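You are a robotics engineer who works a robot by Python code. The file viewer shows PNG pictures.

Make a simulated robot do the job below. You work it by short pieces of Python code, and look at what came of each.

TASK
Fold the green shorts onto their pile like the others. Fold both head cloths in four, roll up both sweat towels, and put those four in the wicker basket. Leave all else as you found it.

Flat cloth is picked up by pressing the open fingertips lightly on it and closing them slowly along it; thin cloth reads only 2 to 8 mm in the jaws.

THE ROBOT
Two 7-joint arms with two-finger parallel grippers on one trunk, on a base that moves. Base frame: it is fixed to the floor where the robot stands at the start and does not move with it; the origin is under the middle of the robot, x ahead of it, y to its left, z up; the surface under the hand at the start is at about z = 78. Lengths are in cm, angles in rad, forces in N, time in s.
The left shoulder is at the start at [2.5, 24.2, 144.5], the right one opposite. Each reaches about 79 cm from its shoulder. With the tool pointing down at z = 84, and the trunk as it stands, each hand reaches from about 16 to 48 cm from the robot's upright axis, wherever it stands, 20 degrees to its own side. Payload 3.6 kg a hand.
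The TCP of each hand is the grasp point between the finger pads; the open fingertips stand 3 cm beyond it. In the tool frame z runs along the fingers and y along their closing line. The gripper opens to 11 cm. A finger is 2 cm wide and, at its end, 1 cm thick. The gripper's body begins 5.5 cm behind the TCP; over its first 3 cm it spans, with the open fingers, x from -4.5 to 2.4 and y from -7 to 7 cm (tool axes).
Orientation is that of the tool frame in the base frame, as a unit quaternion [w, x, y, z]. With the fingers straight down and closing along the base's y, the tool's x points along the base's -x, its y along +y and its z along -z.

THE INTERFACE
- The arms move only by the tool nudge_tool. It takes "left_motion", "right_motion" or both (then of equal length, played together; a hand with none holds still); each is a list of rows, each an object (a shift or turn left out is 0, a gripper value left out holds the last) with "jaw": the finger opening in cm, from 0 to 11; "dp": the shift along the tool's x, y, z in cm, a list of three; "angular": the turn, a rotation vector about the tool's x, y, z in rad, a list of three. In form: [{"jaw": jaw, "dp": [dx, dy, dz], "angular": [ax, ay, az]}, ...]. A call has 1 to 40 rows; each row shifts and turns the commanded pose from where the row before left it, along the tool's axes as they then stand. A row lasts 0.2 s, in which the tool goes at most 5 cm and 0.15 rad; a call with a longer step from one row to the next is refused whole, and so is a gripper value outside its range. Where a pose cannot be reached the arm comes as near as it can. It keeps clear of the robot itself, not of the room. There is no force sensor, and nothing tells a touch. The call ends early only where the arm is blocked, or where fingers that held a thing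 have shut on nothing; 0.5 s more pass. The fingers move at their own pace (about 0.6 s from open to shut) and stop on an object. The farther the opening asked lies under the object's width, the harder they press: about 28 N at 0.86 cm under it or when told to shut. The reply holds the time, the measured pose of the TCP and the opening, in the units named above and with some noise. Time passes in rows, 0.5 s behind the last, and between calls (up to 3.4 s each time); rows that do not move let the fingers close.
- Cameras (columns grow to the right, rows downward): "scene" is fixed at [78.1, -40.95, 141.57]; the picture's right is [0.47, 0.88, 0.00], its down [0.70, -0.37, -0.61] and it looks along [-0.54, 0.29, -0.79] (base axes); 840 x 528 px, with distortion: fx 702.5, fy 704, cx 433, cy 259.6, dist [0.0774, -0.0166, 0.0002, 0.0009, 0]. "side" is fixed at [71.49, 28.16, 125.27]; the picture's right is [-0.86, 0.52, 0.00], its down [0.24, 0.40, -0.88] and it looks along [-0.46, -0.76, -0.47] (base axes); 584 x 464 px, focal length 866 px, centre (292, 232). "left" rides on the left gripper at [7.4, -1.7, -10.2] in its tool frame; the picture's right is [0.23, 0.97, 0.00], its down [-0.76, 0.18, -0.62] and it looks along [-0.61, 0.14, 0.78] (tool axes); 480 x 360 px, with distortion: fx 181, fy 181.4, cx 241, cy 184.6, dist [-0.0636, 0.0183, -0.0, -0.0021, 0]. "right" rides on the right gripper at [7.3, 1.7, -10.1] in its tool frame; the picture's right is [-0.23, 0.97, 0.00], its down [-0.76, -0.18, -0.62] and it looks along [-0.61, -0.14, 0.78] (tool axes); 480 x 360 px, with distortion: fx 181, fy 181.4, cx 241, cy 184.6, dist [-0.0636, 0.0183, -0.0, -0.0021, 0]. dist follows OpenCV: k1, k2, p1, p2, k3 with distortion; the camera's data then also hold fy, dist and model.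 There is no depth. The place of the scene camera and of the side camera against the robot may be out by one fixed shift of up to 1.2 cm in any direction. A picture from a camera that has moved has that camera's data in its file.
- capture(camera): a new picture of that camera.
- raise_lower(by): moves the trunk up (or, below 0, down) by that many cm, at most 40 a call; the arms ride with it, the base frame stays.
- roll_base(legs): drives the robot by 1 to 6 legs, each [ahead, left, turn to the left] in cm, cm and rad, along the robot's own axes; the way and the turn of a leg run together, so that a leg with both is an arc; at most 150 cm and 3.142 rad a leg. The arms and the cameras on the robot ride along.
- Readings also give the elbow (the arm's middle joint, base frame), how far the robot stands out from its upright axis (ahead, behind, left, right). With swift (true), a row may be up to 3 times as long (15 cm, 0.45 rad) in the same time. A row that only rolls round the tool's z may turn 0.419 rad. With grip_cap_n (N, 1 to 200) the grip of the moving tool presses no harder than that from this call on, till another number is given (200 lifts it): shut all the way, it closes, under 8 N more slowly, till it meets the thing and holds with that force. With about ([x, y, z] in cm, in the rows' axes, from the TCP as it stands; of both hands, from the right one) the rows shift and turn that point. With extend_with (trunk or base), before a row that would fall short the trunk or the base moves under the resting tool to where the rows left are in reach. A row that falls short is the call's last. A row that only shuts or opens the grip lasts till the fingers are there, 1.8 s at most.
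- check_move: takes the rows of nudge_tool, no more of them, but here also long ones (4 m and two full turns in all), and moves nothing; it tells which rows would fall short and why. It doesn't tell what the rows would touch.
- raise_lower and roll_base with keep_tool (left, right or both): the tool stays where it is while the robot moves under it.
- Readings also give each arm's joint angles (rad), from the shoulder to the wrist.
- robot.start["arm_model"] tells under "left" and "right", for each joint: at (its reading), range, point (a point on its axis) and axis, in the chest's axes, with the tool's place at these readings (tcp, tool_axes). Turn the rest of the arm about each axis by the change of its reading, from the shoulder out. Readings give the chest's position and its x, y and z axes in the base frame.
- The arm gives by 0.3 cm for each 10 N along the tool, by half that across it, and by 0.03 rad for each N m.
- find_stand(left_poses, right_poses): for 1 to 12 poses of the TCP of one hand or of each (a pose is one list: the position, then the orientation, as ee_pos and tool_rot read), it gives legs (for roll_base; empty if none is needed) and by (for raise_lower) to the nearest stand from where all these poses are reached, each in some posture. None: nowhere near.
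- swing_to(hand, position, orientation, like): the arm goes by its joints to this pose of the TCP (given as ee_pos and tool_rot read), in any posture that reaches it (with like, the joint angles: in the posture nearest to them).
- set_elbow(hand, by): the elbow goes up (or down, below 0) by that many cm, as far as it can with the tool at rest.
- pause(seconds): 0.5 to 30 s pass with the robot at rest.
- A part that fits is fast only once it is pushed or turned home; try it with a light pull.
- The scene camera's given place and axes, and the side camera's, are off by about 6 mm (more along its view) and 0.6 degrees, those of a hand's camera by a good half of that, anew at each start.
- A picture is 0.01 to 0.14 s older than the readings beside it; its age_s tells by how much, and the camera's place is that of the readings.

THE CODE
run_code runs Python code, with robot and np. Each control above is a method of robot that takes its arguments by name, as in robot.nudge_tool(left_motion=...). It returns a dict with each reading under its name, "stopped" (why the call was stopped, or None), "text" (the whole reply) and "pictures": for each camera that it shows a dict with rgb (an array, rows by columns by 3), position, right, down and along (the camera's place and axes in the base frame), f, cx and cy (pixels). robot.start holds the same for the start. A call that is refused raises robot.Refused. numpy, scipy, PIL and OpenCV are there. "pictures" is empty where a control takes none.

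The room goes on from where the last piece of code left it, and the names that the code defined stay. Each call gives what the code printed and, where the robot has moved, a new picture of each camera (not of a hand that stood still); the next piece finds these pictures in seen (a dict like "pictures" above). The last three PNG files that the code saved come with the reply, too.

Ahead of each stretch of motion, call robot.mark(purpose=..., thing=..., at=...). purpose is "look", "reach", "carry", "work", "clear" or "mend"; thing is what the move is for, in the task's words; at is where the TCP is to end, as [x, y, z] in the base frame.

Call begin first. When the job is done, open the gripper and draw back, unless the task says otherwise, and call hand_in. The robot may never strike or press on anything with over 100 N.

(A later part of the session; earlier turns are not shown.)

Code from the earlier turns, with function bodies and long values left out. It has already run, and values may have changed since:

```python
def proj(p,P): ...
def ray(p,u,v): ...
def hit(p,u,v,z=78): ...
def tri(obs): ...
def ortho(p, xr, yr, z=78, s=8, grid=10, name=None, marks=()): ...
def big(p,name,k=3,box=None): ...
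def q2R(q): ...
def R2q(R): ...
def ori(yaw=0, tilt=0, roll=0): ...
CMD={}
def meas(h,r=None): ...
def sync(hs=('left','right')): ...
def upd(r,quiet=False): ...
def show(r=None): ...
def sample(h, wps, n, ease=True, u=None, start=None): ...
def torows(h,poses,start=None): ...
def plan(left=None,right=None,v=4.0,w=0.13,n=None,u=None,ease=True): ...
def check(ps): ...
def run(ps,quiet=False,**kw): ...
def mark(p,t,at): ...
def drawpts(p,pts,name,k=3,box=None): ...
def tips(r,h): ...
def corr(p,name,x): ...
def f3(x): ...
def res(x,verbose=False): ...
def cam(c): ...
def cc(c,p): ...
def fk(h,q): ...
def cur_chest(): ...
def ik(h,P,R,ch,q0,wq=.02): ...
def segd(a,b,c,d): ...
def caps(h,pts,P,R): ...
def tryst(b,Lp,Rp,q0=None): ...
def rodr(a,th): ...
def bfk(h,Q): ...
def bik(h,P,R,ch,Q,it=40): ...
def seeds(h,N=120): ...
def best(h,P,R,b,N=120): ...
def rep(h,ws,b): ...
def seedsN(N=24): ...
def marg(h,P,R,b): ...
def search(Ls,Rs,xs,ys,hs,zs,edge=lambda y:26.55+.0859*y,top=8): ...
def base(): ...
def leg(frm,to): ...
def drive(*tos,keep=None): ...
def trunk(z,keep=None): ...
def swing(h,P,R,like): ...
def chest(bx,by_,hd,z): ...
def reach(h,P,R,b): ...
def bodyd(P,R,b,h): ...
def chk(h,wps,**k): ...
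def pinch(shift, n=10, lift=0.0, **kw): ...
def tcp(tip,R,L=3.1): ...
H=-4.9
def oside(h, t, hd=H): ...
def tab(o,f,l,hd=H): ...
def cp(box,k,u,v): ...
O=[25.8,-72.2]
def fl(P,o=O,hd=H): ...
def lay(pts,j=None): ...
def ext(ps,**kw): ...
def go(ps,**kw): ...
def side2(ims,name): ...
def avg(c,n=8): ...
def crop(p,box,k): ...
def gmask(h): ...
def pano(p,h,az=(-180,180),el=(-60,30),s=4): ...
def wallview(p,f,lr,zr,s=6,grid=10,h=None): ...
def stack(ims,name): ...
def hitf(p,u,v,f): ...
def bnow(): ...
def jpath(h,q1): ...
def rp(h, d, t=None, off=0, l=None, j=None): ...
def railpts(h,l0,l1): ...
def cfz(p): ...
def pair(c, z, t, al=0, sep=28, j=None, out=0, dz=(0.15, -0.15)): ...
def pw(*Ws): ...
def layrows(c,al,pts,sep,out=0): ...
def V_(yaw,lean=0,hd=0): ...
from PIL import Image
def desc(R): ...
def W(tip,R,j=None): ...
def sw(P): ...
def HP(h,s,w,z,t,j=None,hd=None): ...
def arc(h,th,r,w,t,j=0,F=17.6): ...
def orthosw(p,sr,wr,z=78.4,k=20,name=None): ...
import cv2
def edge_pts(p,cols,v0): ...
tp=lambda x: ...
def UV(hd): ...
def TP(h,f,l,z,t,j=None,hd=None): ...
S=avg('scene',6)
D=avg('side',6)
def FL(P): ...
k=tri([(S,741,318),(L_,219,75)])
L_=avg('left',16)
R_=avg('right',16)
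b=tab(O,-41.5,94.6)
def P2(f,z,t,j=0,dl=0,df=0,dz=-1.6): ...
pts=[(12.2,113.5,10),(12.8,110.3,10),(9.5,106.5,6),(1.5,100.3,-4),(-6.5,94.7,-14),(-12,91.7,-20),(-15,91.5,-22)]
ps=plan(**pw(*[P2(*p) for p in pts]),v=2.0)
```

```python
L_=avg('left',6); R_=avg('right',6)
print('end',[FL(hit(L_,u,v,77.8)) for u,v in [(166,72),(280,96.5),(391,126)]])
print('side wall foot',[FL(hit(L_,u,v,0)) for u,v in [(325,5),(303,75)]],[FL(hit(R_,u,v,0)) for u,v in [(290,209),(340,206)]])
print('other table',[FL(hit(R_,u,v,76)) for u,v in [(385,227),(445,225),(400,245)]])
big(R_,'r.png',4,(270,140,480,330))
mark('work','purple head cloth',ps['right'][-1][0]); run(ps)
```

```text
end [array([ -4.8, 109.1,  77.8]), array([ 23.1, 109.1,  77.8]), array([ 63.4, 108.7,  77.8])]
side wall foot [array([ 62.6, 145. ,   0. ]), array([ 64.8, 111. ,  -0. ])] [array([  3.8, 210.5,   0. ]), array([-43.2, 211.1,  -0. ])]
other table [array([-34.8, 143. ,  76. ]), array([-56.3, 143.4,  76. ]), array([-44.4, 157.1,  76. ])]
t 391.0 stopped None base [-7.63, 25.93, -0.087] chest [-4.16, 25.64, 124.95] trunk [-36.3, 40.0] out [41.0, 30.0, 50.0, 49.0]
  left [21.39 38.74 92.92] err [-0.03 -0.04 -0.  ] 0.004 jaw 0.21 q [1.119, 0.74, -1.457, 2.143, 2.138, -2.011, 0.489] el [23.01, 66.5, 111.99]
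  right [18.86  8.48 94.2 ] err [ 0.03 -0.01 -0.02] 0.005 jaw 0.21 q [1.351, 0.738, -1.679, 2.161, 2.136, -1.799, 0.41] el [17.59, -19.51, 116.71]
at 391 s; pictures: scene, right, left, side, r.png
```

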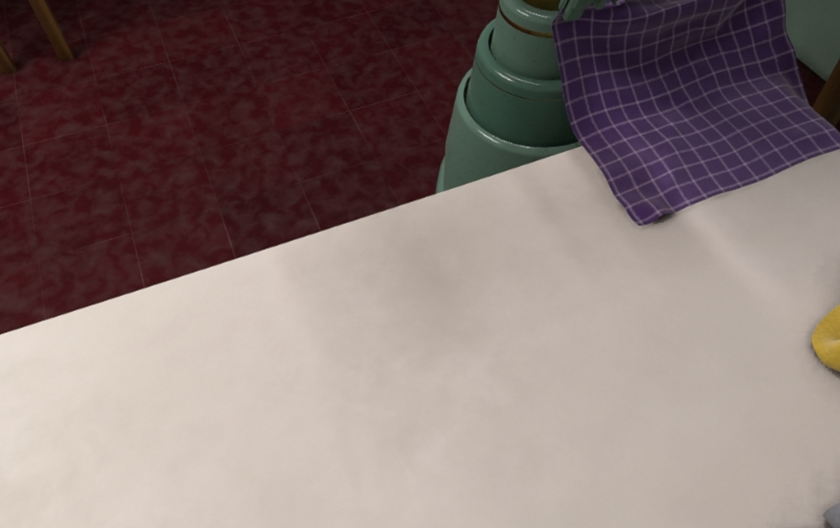

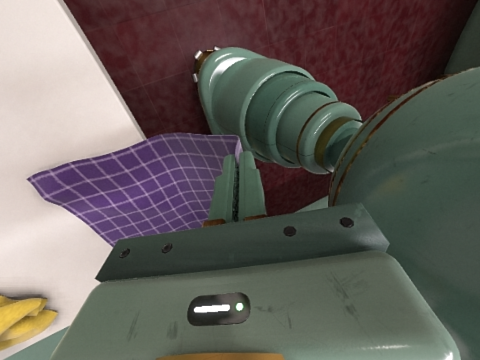

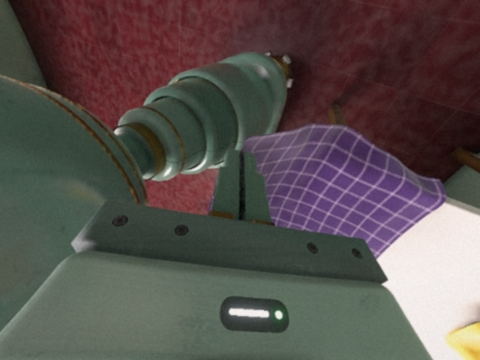

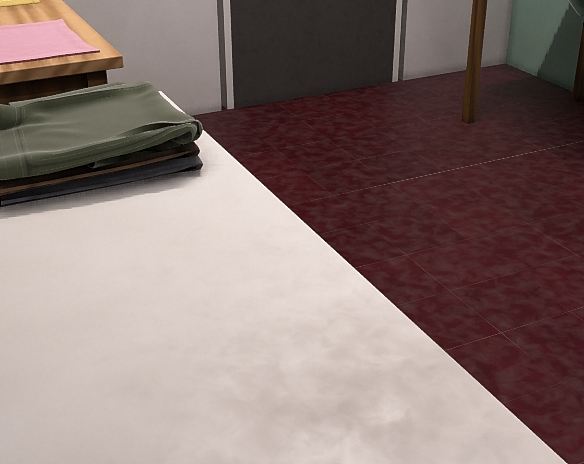

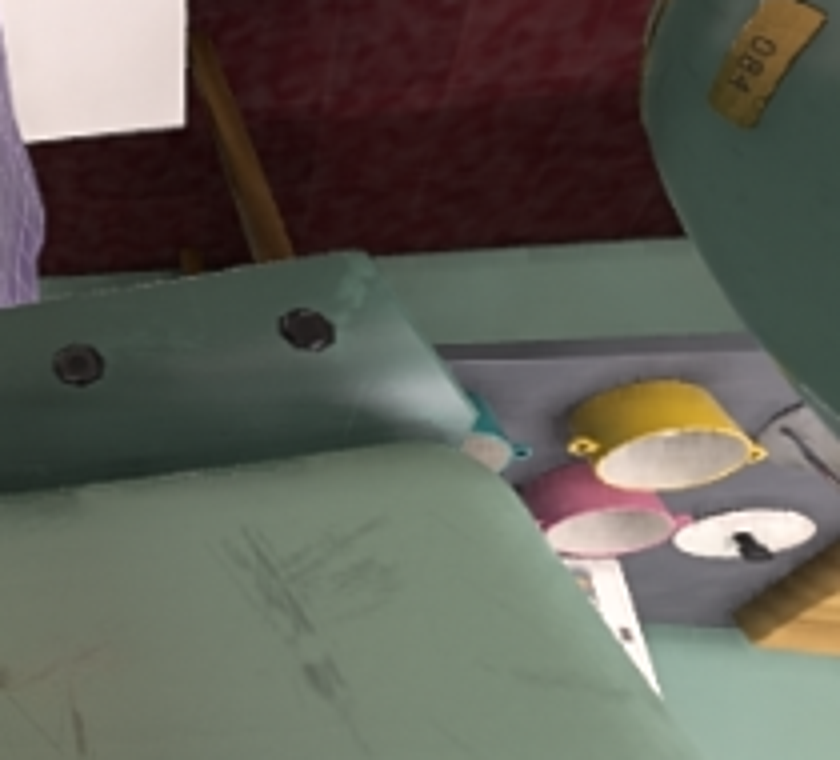

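```python
S=avg('scene',8); L_=avg('left',8); R_=avg('right',8)
big(S,'s.png',4,(540,0,840,240)); big(L_,'l.png',4,(230,100,480,280))
print([FL(hit(S,u,v,78.1)) for u,v in [(640,224),(690,206),(740,187),(790,166),(838,149),(612,190),(581,146)]])
print('R cam',FL(hit(R_,27,178,78.1)),'L cam',FL(hit(L_,446,201,78.0)),FL(hit(L_,442,181,77)))
```

```text
[array([ 9. , 77.8, 78.1]), array([ 9. , 84.7, 78.1]), array([ 8.9, 91.9, 78.1]), array([ 8.4, 99.5, 78.1]), array([  8.4, 106.6,  78.1]), array([ 3.1, 77.7, 78.1]), array([-5.2, 78.2, 78.1])]
R cam [ 8.3 77.9 78.1] L cam [  9.1 109.2  78. ] [  7.6 111.   77. ]
at 391 s; pictures: s.png, l.png
```

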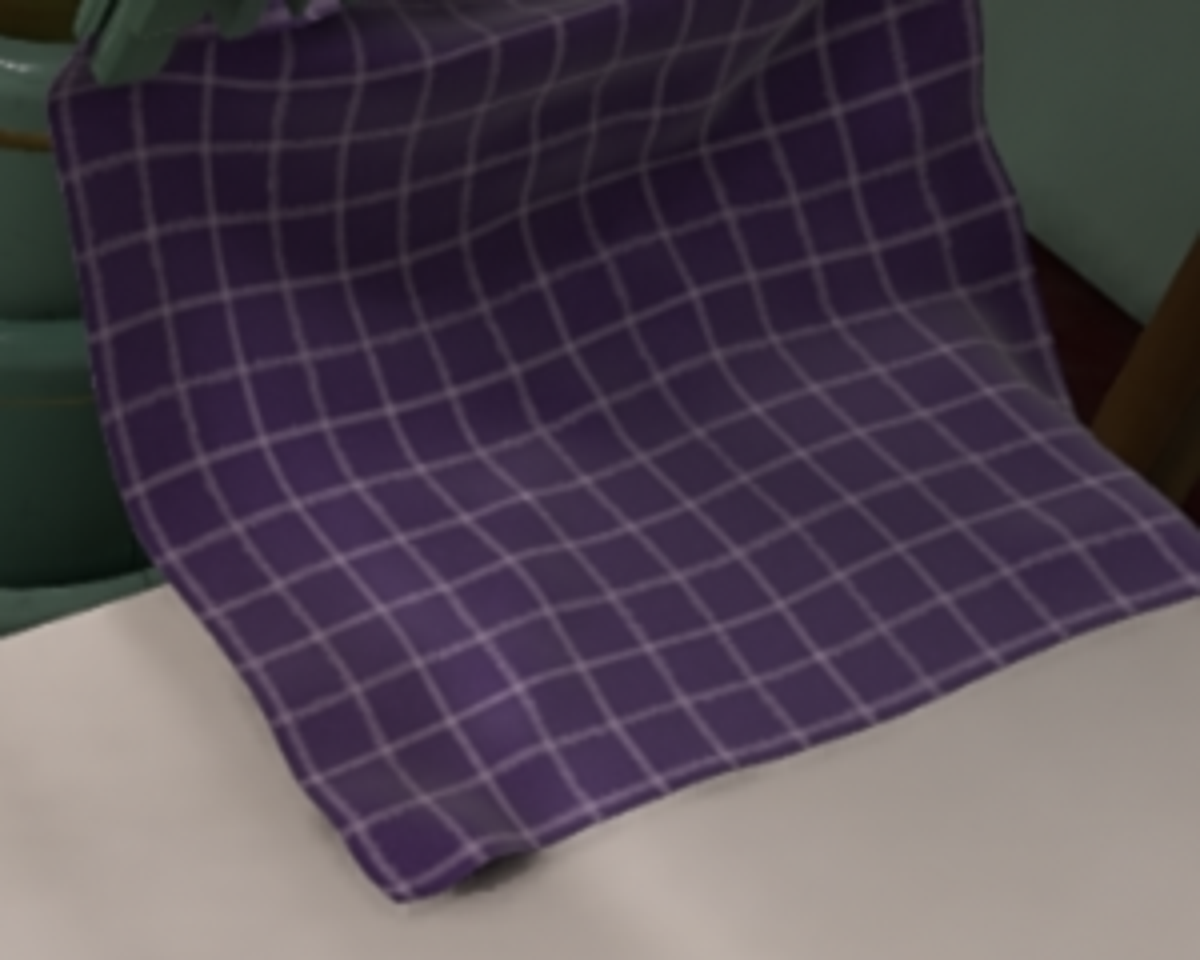

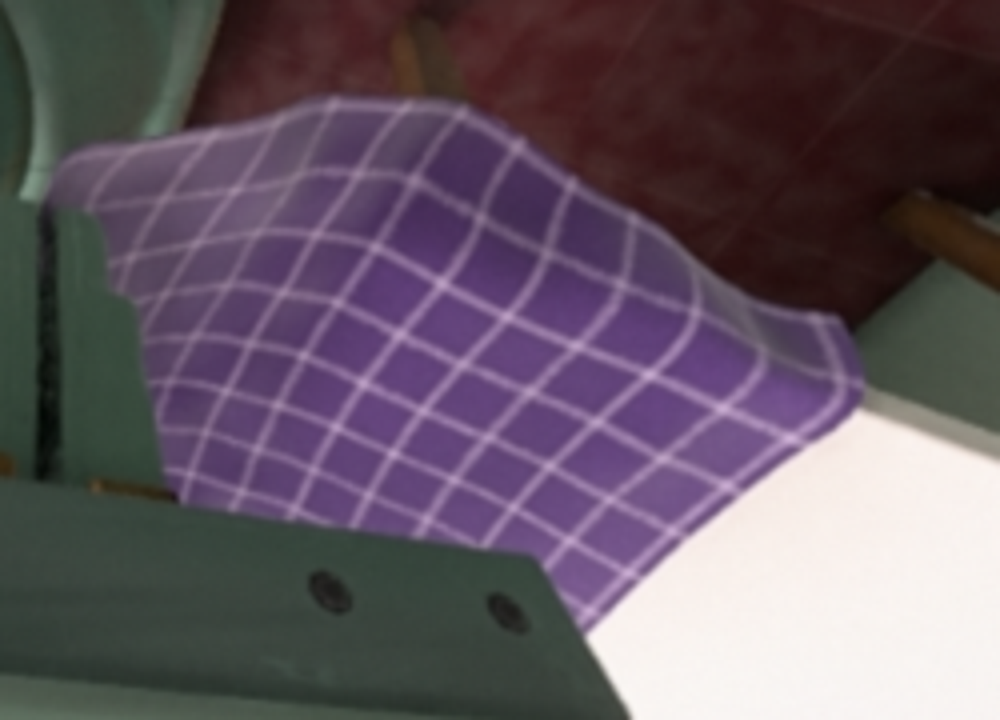

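```python
def arc2(th,r,t,j=0,F=-8.1,dr=-1.6):
    a=np.radians(th)
    return dict(left=TP('left',F-(r+dr)*np.cos(a),110.1,78.8+(r+dr)*np.sin(a),t,j),right=TP('right',F-r*np.cos(a),79.7,78.8+r*np.sin(a),t,j))
ps=plan(**pw(arc2(84,13,-20),arc2(110,12.6,-18),arc2(140,12.9,-16),arc2(165,13.6,-14)),v=1.8)
mark('work','purple head cloth',ps['right'][-1][0]); go(ps)
S=avg('scene',6); L_=avg('left',6); R_=avg('right',6)
big(S,'s.png',4,(540,20,840,240)); side2([crop(L_,(130,70,330,230),4.5),crop(R_,(160,70,360,230),4.5)],'h.png')
```

```text
every row is in reach
t 395.1 stopped None base [-7.63, 25.93, -0.087] chest [-4.15, 25.64, 124.91] trunk [-36.3, 40.0] out [58.0, 30.0, 43.0, 41.0]
  left [39.39 37.08 85.03] err [-0.04 -0.06 -0.03] 0.004 jaw 0.21 q [1.045, 0.442, -1.271, 1.347, 1.862, -1.979, -0.072] el [25.11, 58.19, 108.31]
  right [38.4   6.74 85.16] err [ 0.03  0.03 -0.02] 0.005 jaw 0.21 q [1.23, 0.428, -1.548, 1.258, 1.962, -1.756, -0.194] el [21.51, -11.19, 112.2]
at 395 s; pictures: scene, right, left, side, s.png, h.png
```

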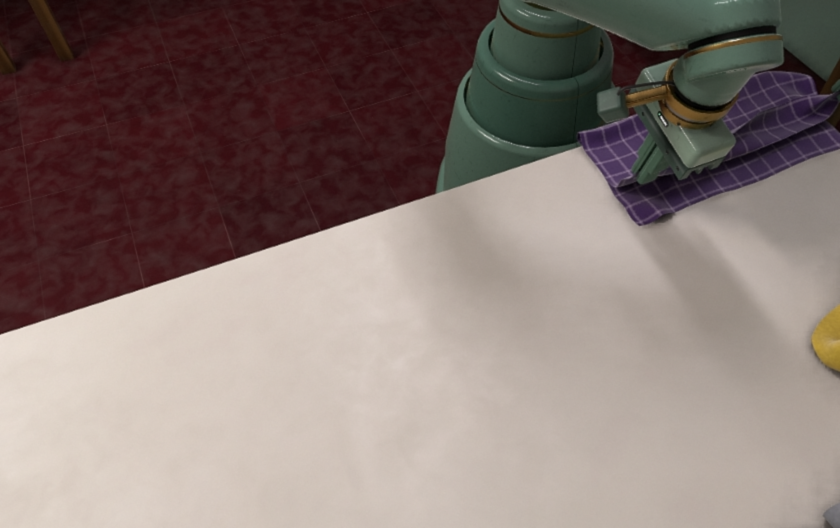

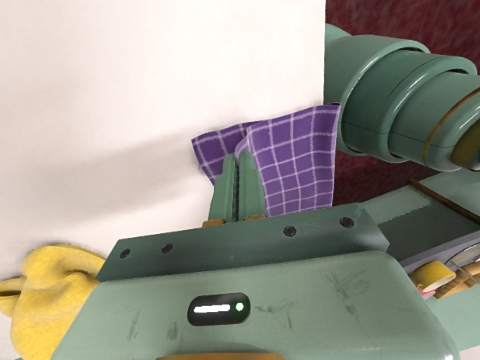

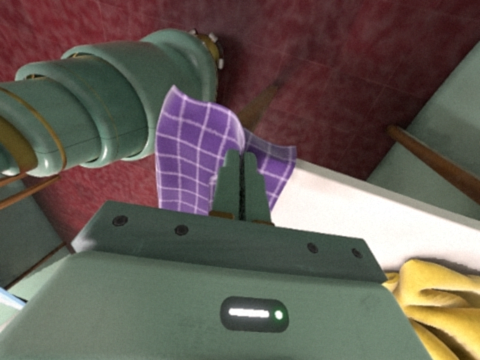

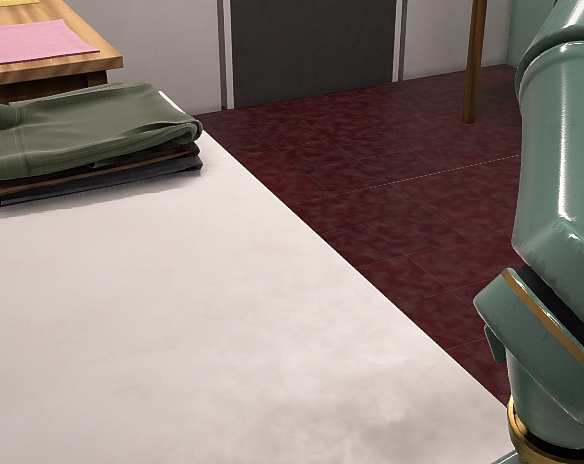

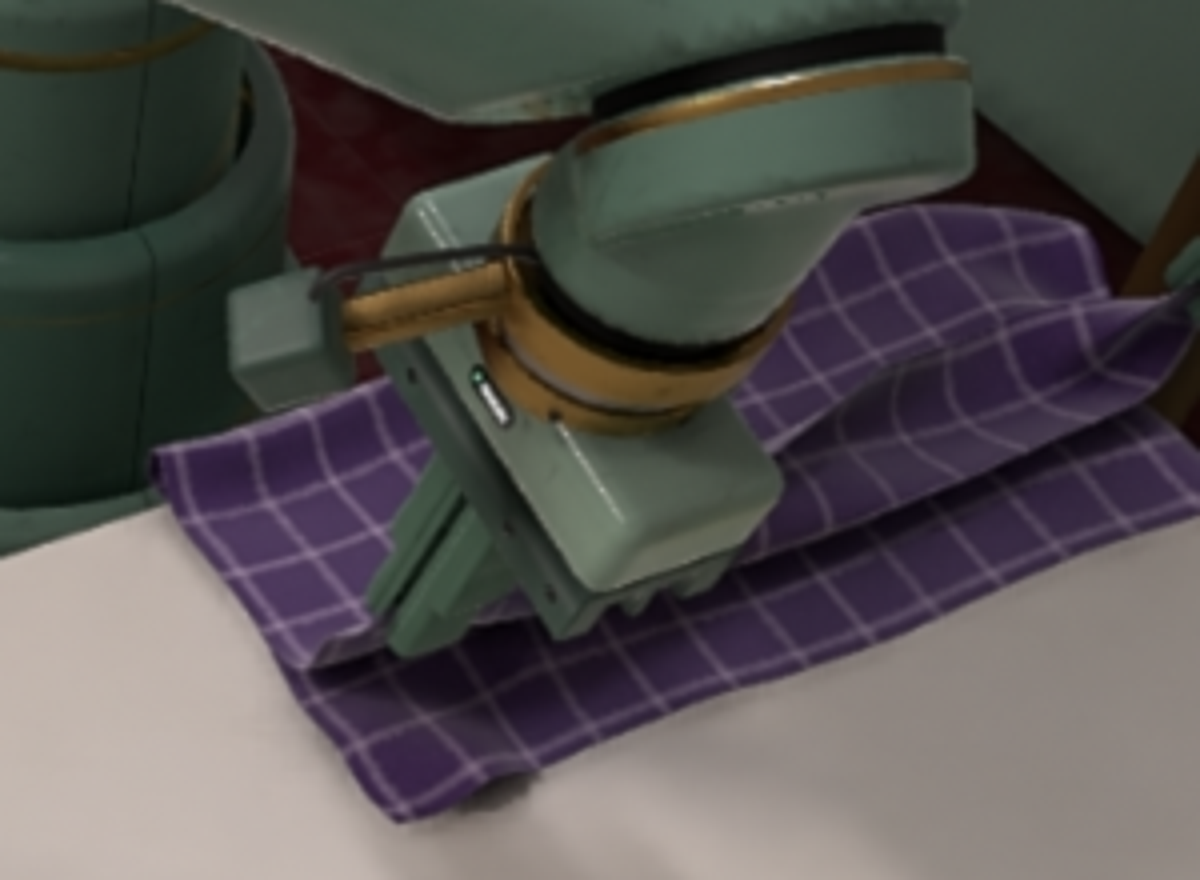

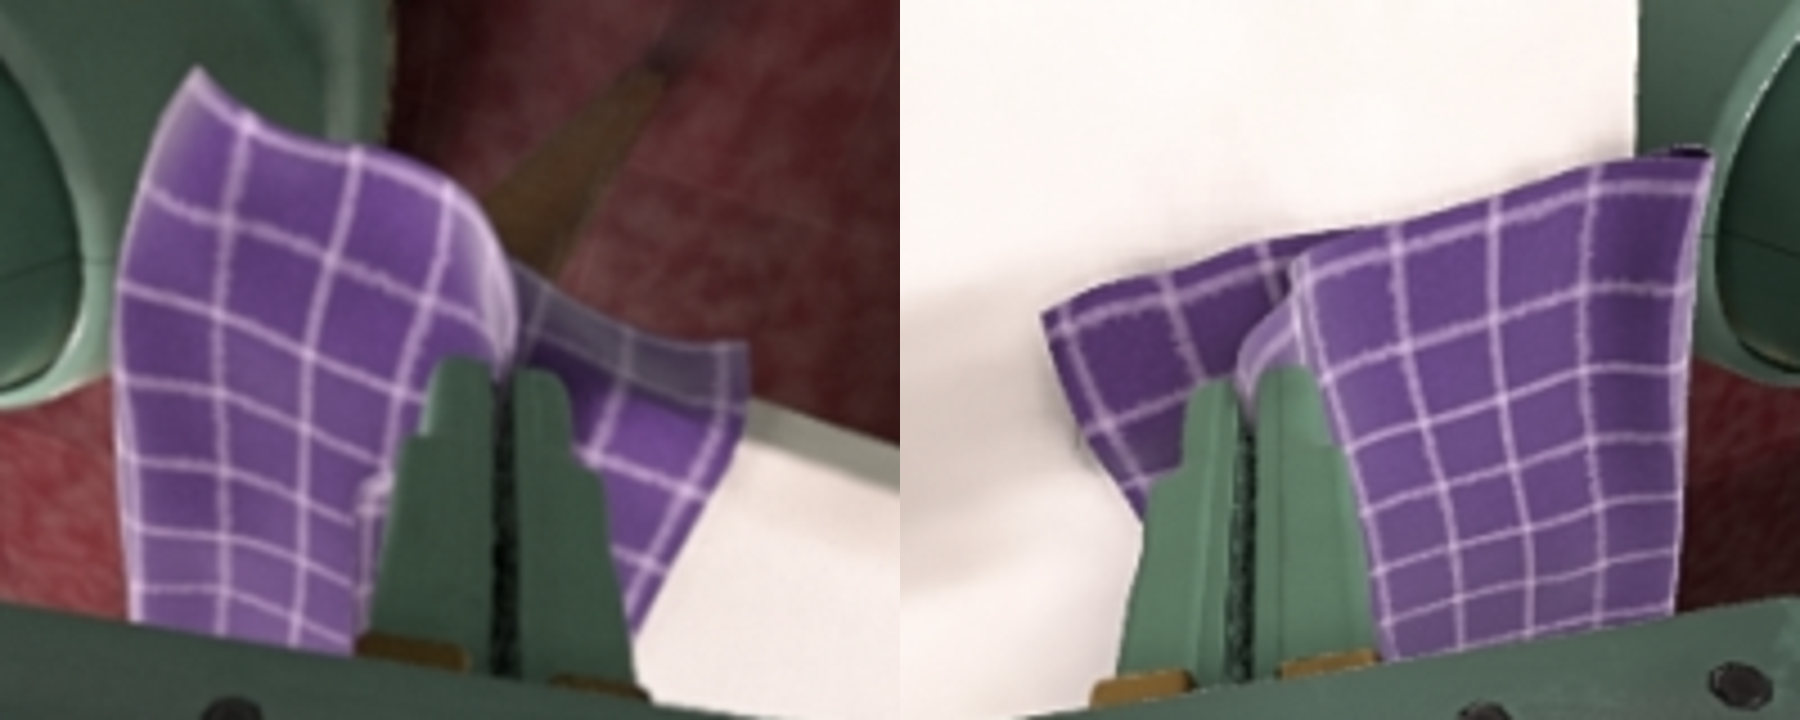

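```python
k=tri([(S,*cp((540,20,840,240),4,152,452)),(R_,340.4,104.4)]); print('R crease',FL(k[0]),k[1])
print('R corner',FL(hit(R_,191.5,139.8,78.1)),FL(hit(S,640,225,78.1)))
k=tri([(S,*cp((540,20,840,240),4,1088,228)),(L_,*cp((130,70,330,230),4.5,197,68))]); print('L crease',FL(k[0]),k[1])
print('L hem at table end',FL(hit(L_,*cp((130,70,330,230),4.5,748,405),77.9)),'mid crease',FL(hit(L_,*cp((130,70,330,230),4.5,118,385),79)))
for h in CMD: print(h,FL(tp(CMD[h])))
```

```text
R crease [-8.1 79.5 77.5] [np.float64(0.04454266464794394), np.float64(0.04454266464794718)]
R corner [ 8.7 78.  78.1] [ 9.2 77.7 78.1]
L crease [ -4.6 113.5  78. ] [np.float64(0.3722156971721243), np.float64(0.3722156971721308)]
L hem at table end [  8.6 109.8  77.9] mid crease [ -6.7 105.4  79. ]
left [  3.5 110.1  82.1]
right [ 5.  79.7 82.2]
at 395 s; pictures: none, as the robot has not moved
```

```python
def E(fr,flft,z,t,j): return dict(left=TP('left',flft,110.1,z,t,j),right=TP('right',fr,79.7,z,t,j))
ps=plan(**pw(E(5.3,3.8,80.8,-14,0),E(5.4,4.0,79.4,-14,0)),v=1.0)
for a in [(5.8,4.3,79.5,-14,1.5),(6.3,4.8,79.8,-13,3.0),(6.8,5.2,81,-11,4),(6.8,4.8,83.3,-8,4.5)]:
    e=E(*a)
    for h in e: ps[h].append(e[h])
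mark('clear','purple head cloth',ps['right'][-1][0]); go(ps)
S=avg('scene',6); L_=avg('left',8); R_=avg('right',6)
big(S,'s.png',4,(540,20,840,240)); side2([crop(L_,(130,70,330,230),4.5),crop(R_,(160,70,360,230),4.5)],'h.png')
```

```text
every row is in reach
t 397.2 stopped None base [-7.64, 25.93, -0.087] chest [-4.16, 25.64, 124.91] trunk [-36.3, 40.0] out [57.0, 30.0, 44.0, 42.0]
  left [40.34 36.98 86.5 ] err [-0.08 -0.07 -0.02] 0.006 jaw 4.46 q [1.056, 0.476, -1.264, 1.443, 1.778, -1.944, -0.037] el [25.09, 59.22, 108.8]
  right [39.79  6.52 86.19] err [-0.02 -0.07 -0.03] 0.004 jaw 4.51 q [1.241, 0.457, -1.532, 1.326, 1.859, -1.703, -0.171] el [21.2, -12.12, 112.71]
at 397 s; pictures: scene, right, left, side, s.png, h.png
```

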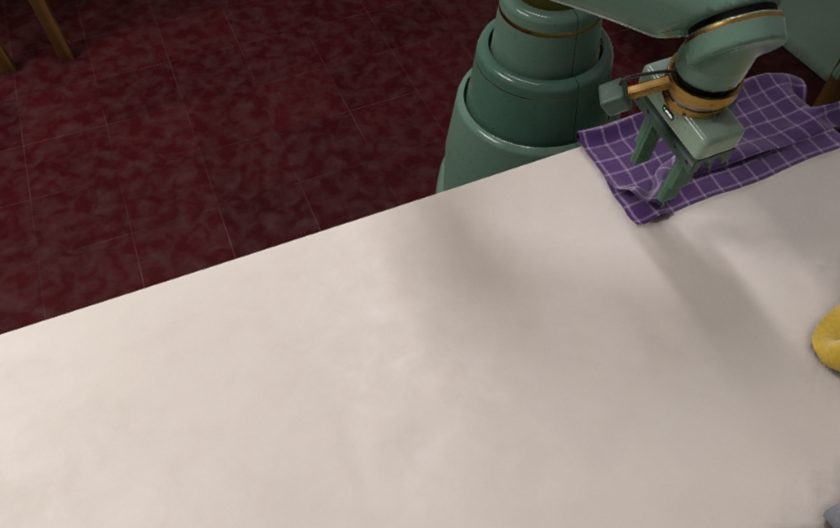

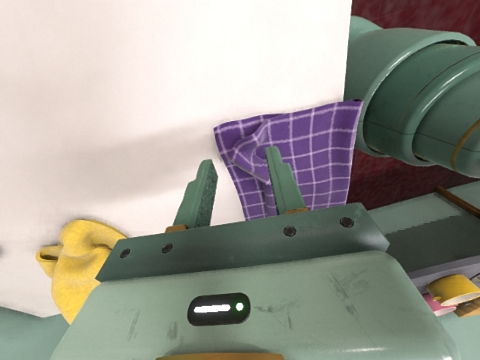

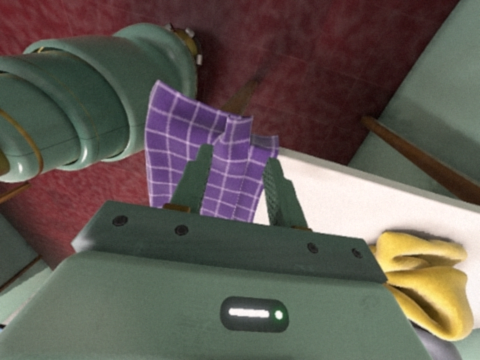

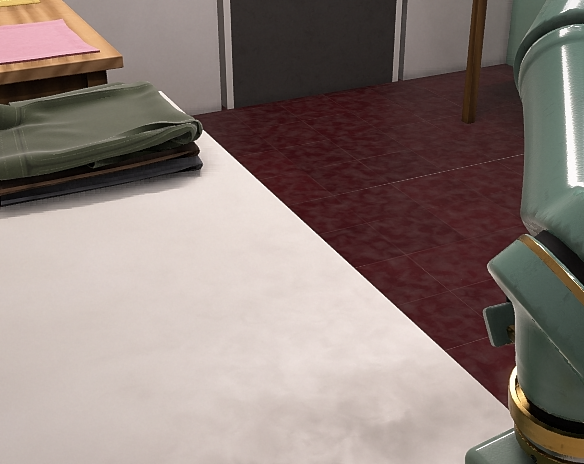

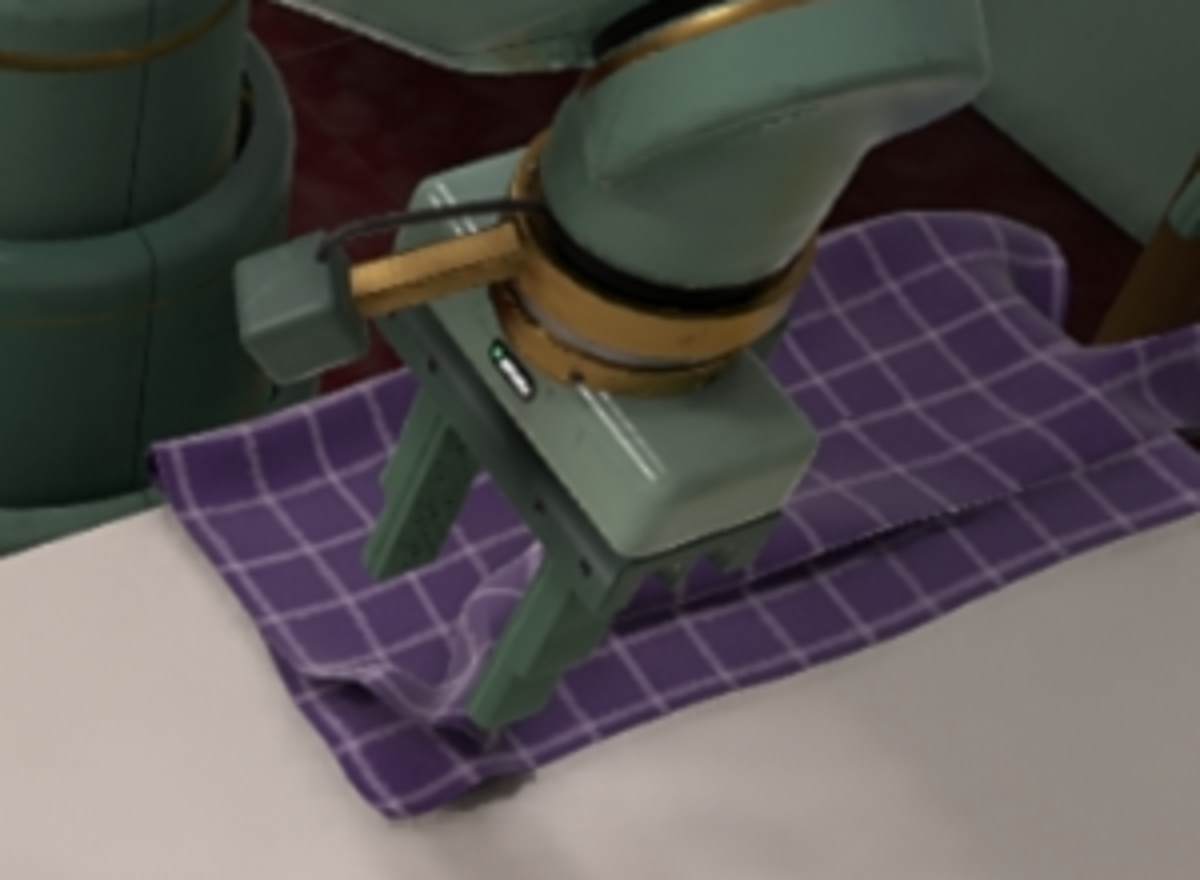

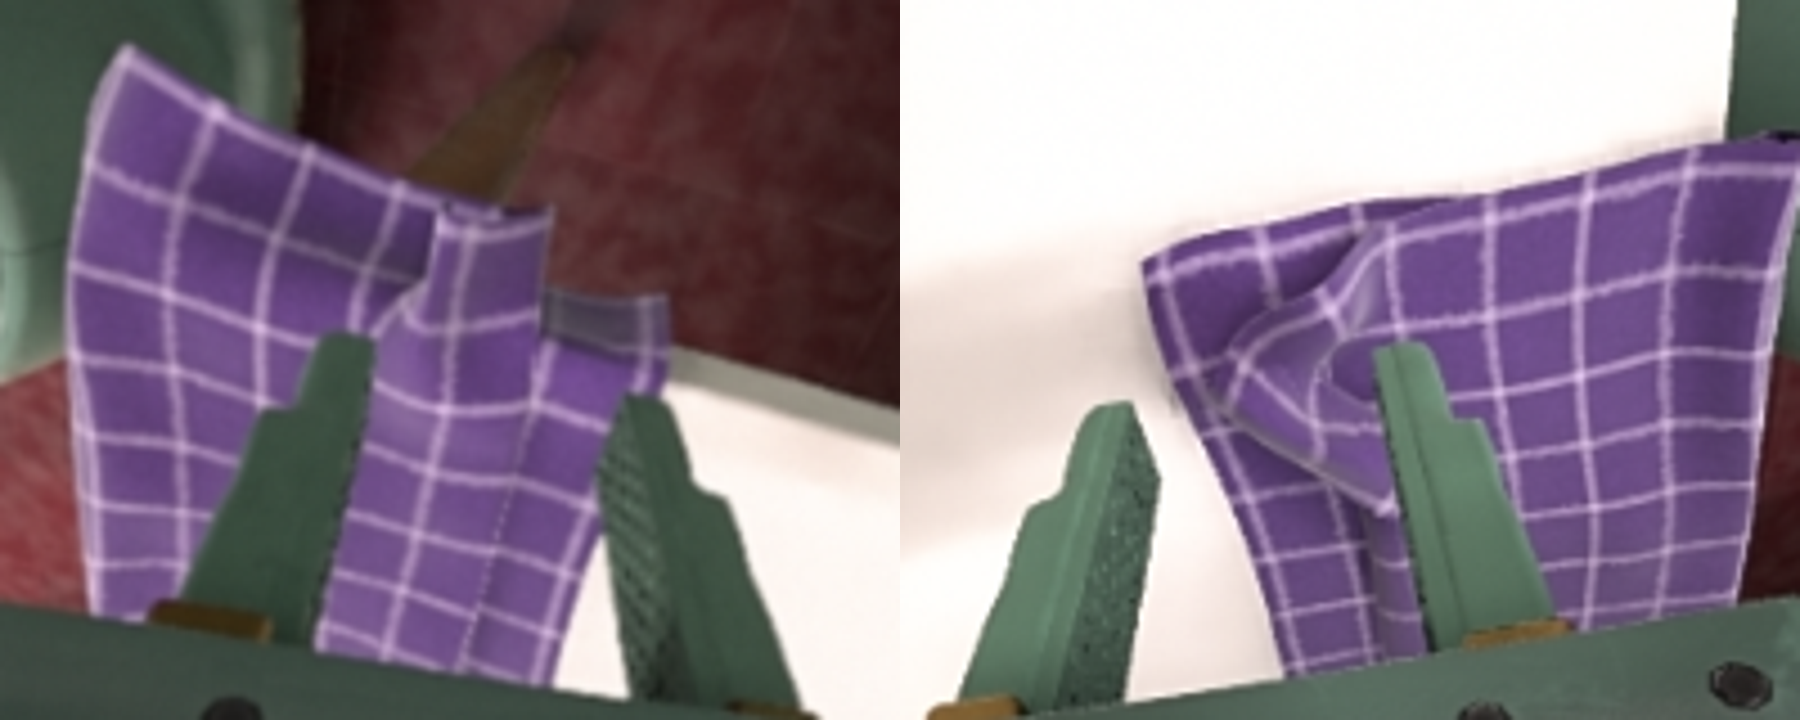

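```python
S=avg('scene',12); L_=avg('left',16); R_=avg('right',16)
bS=(690,70,840,190); bL=(190,100,300,220); bR=(205,110,315,220)
big(S,'s.png',8,bS); side2([crop(L_,bL,8),crop(R_,bR,8*120/110)],'h.png')
```

```text
at 397 s; pictures: s.png, h.png
```

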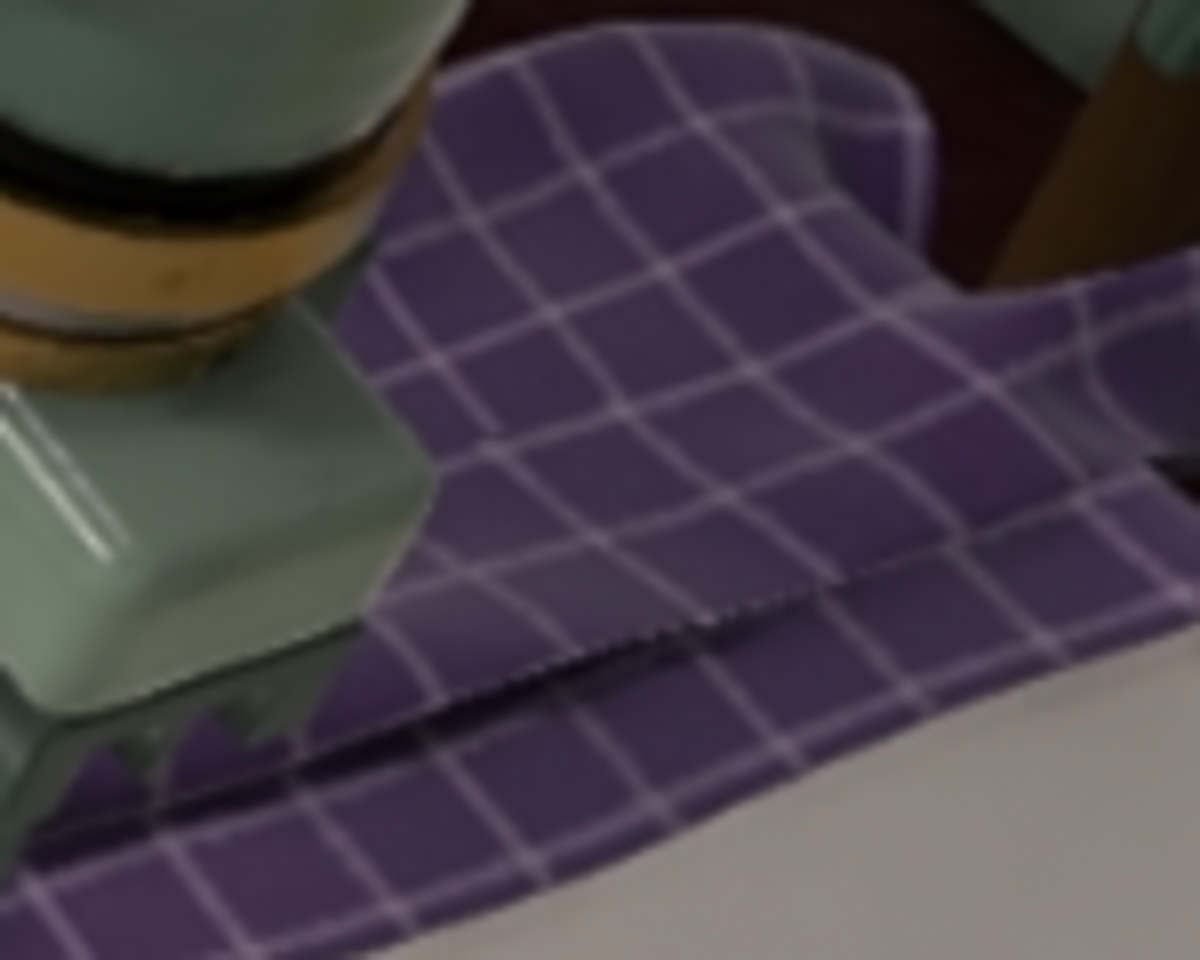

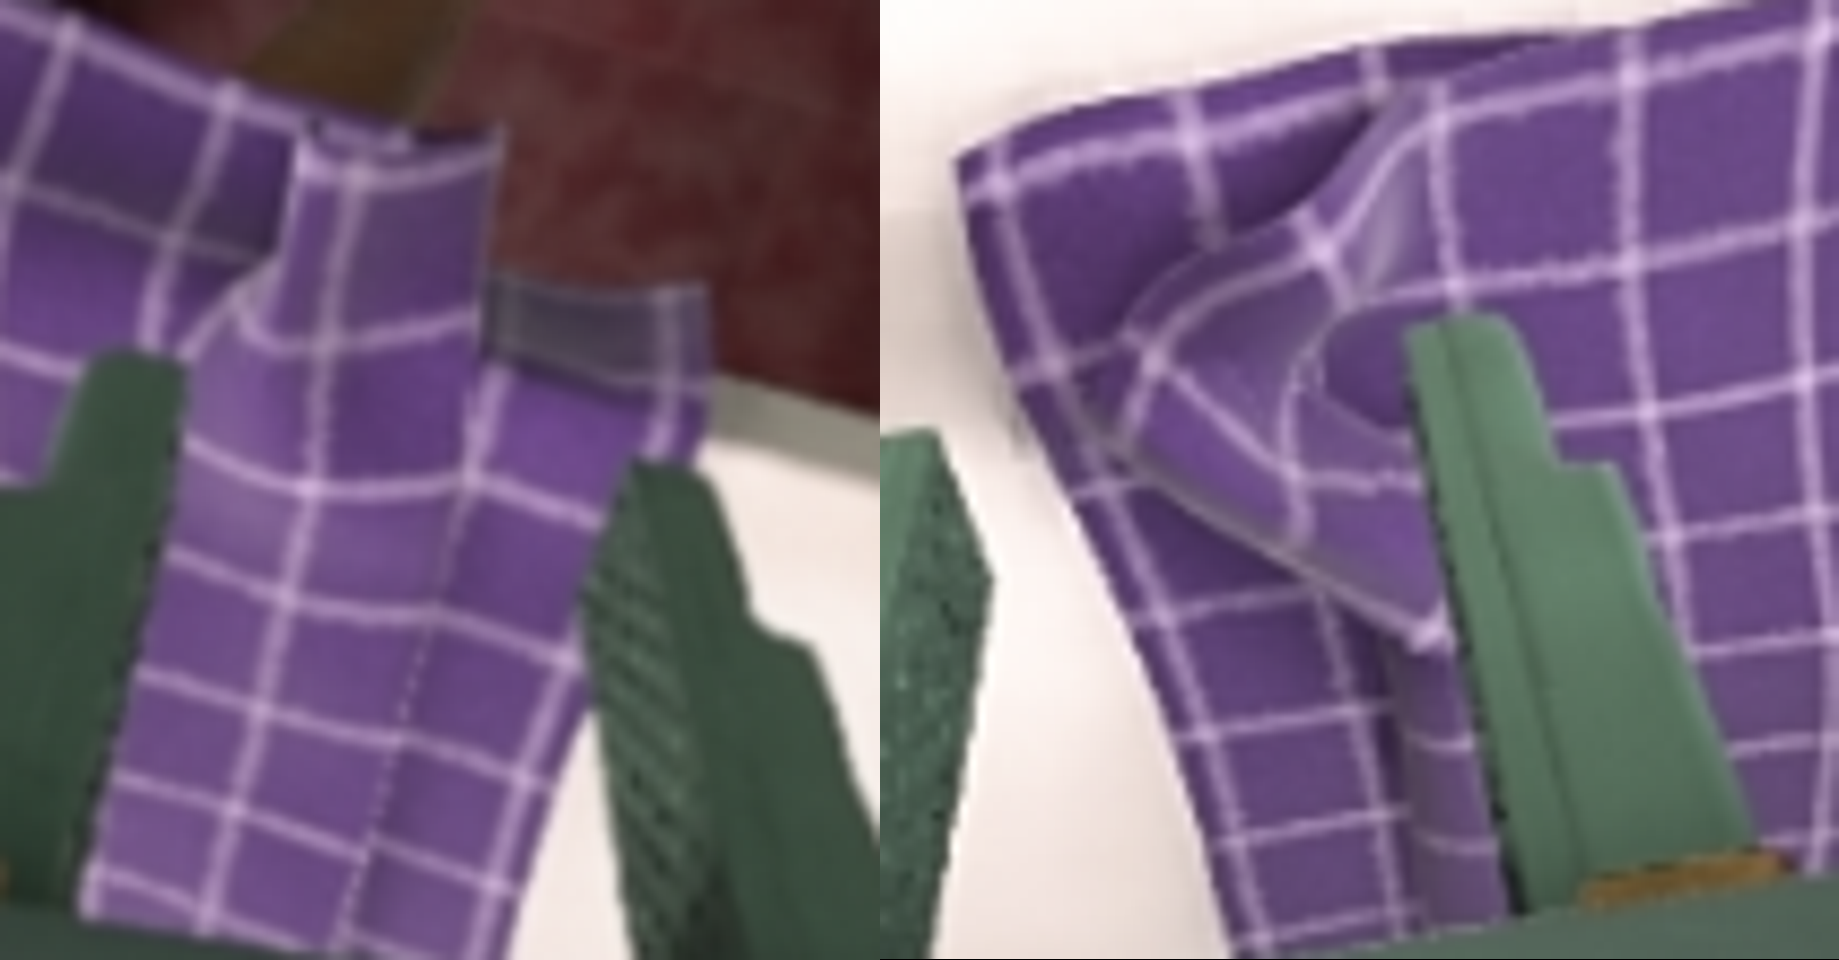

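```python
def orthofl(p,fr,lr,z=78.4,k=20,g=5):
    ff=np.arange(fr[1],fr[0],-1/k); ll=np.arange(lr[1],lr[0],-1/k)
    Lg,Fg=np.meshgrid(ll,ff); o=np.array(tab(O,0,0)); ef=np.array(tab(O,1,0))-o; el=np.array(tab(O,0,1))-o
    P=np.concatenate([o+Fg[...,None]*ef+Lg[...,None]*el,np.full(Fg.shape+(1,),z)],-1)
    uv=np.array(proj(p,P.reshape(-1,3))); uv=uv.reshape(*Fg.shape,2) if uv.shape[-1]==2 else uv.T.reshape(*Fg.shape,2)
    im=np.ascontiguousarray(cv2.remap(np.asarray(p['rgb']).astype(np.uint8),uv[...,0].astype(np.float32),uv[...,1].astype(np.float32),cv2.INTER_CUBIC))
    for s in range(int(np.ceil(fr[0]/g))*g,int(fr[1])+1,g):
        y=int((fr[1]-s)*k); cv2.line(im,(0,y),(im.shape[1],y),(0,255,255),1); cv2.putText(im,'f%d'%s,(2,y-2),0,.45,(255,0,0),1)
    for w in range(int(np.ceil(lr[0]/g))*g,int(lr[1])+1,g):
        x=int((lr[1]-w)*k); cv2.line(im,(x,0),(x,im.shape[0]),(0,255,255),1); cv2.putText(im,'l%d'%w,(x+2,12),0,.45,(255,0,0),1)
    return im
Image.fromarray(np.vstack([orthofl(p,(-11,12),(75,115),k=22) for p in (S,L_,R_)])).save('o.png')
```

```text
at 397 s; pictures: o.png
```

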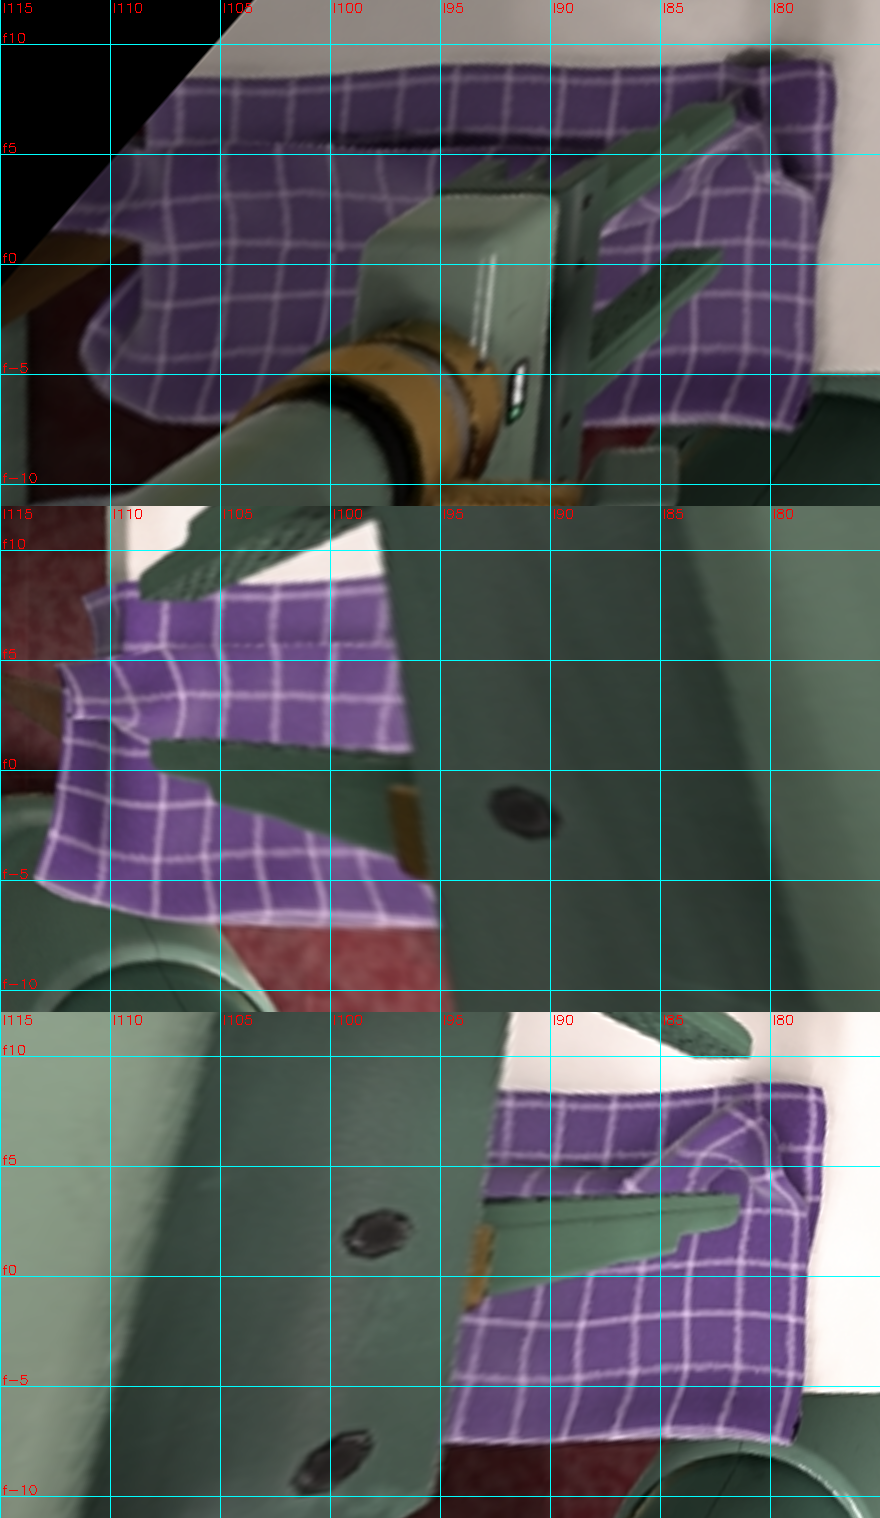

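```python
bS2=(600,130,720,230); big(S,'s.png',9,bS2)
k=tri([(S,*cp(bS,8,965,293)),(L_,*cp(bL,8,185,350))]); print('flap edge at table end',FL(k[0]),k[1])
for z in(78.5,79,79.5): print(z,FL(hit(L_,*cp(bL,8,303,135),z)),FL(hit(L_,*cp(bL,8,500,125),z)))
for z in(79,80,81): print(z,FL(hit(R_,268,183.3,z)),FL(hit(R_,231.3,160.4,z)),FL(hit(S,657.5,170,z)))
```

```text
flap edge at table end [  1.2 108.4  78.6] [np.float64(0.13392905075419115), np.float64(0.13392905075420092)]
78.5 [  2.4 111.8  78.5] [  4.8 112.6  78.5]
79 [  2.5 111.9  79. ] [  4.8 112.7  79. ]
79.5 [  2.5 112.1  79.5] [  4.8 112.8  79.5]
79 [ 4.2 86.1 79. ] [ 7.7 81.5 79. ] [ 3.1 83.9 79. ]
80 [ 4.3 85.3 80. ] [ 7.7 81.  80. ] [ 3.8 83.1 80. ]
81 [ 4.4 84.5 81. ] [ 7.6 80.4 81. ] [ 4.6 82.4 81. ]
at 397 s; pictures: s.png
```

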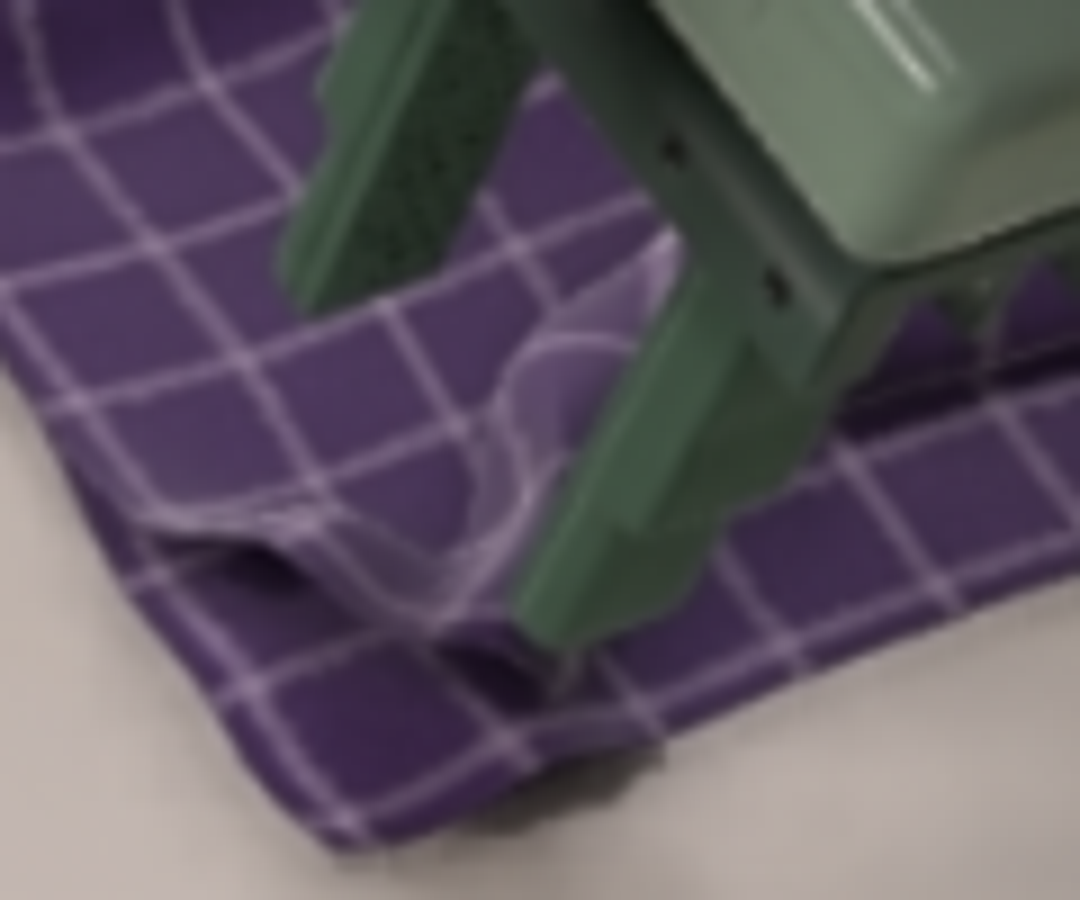

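```python
mark('mend','purple head cloth',np.r_[tab(O,-13,81.5),78])
b=tab(O,-55,94.6); r=drive((b[0],b[1],H))
for h in CMD: print(h,FL(tp(CMD[h])))
def P3(f,z,t,j,ll=107.3,lr=82): return dict(left=TP('left',f,ll,z,t,j),right=TP('right',f,lr,z,t,j))
ps=plan(**pw(P3(-10.5,83,25,5,109,80.7),P3(-11.5,80.3,55,5,108,81.5),P3(-10.5,77.7,78,5)),v=2.5,w=.13)
for h in('left','right'):
    w=P3(-6,77.6,78,5)[h]; o=best(h,w[0],w[1],bnow()); print(h,round(o[-1][0],2),np.round(o[-1][1],2),round(o[1][0],2),np.round(o[1][1],2))
c=check(ps)
```

```text
t 398.9 stopped None base [-20.72, 26.55, -0.086] chest [-17.24, 26.46, 124.9] trunk [-36.2, 40.1] out [57.0, 32.0, 44.0, 42.0]
  left [27.22 37.93 86.44] err [0. 0. 0.] 0.0 jaw 4.46 q [1.056, 0.476, -1.262, 1.442, 1.778, -1.943, -0.042] el [11.9, 60.09, 108.8]
  right [26.74  7.44 86.16] err [0. 0. 0.] 0.0 jaw 4.51 q [1.241, 0.456, -1.532, 1.323, 1.861, -1.705, -0.175] el [8.22, -11.17, 112.69]
left [ -8.4 109.9  83.4]
right [-6.3 79.4 83.1]
left 0.78 [ 0.72  0.45 -1.79  1.45 -0.39 -1.59  1.03] 0.11 [ 1.06  0.27 -2.35  1.45  2.05  1.92 -2.89]
right 0.77 [ 0.67  0.44 -1.72  1.43 -0.45 -1.54  0.99] 0.18 [-0.11 -0.12 -0.24  1.43  0.94  0.33 -2.78]
every row is in reach
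at 399 s; pictures: scene, right, left, side
```

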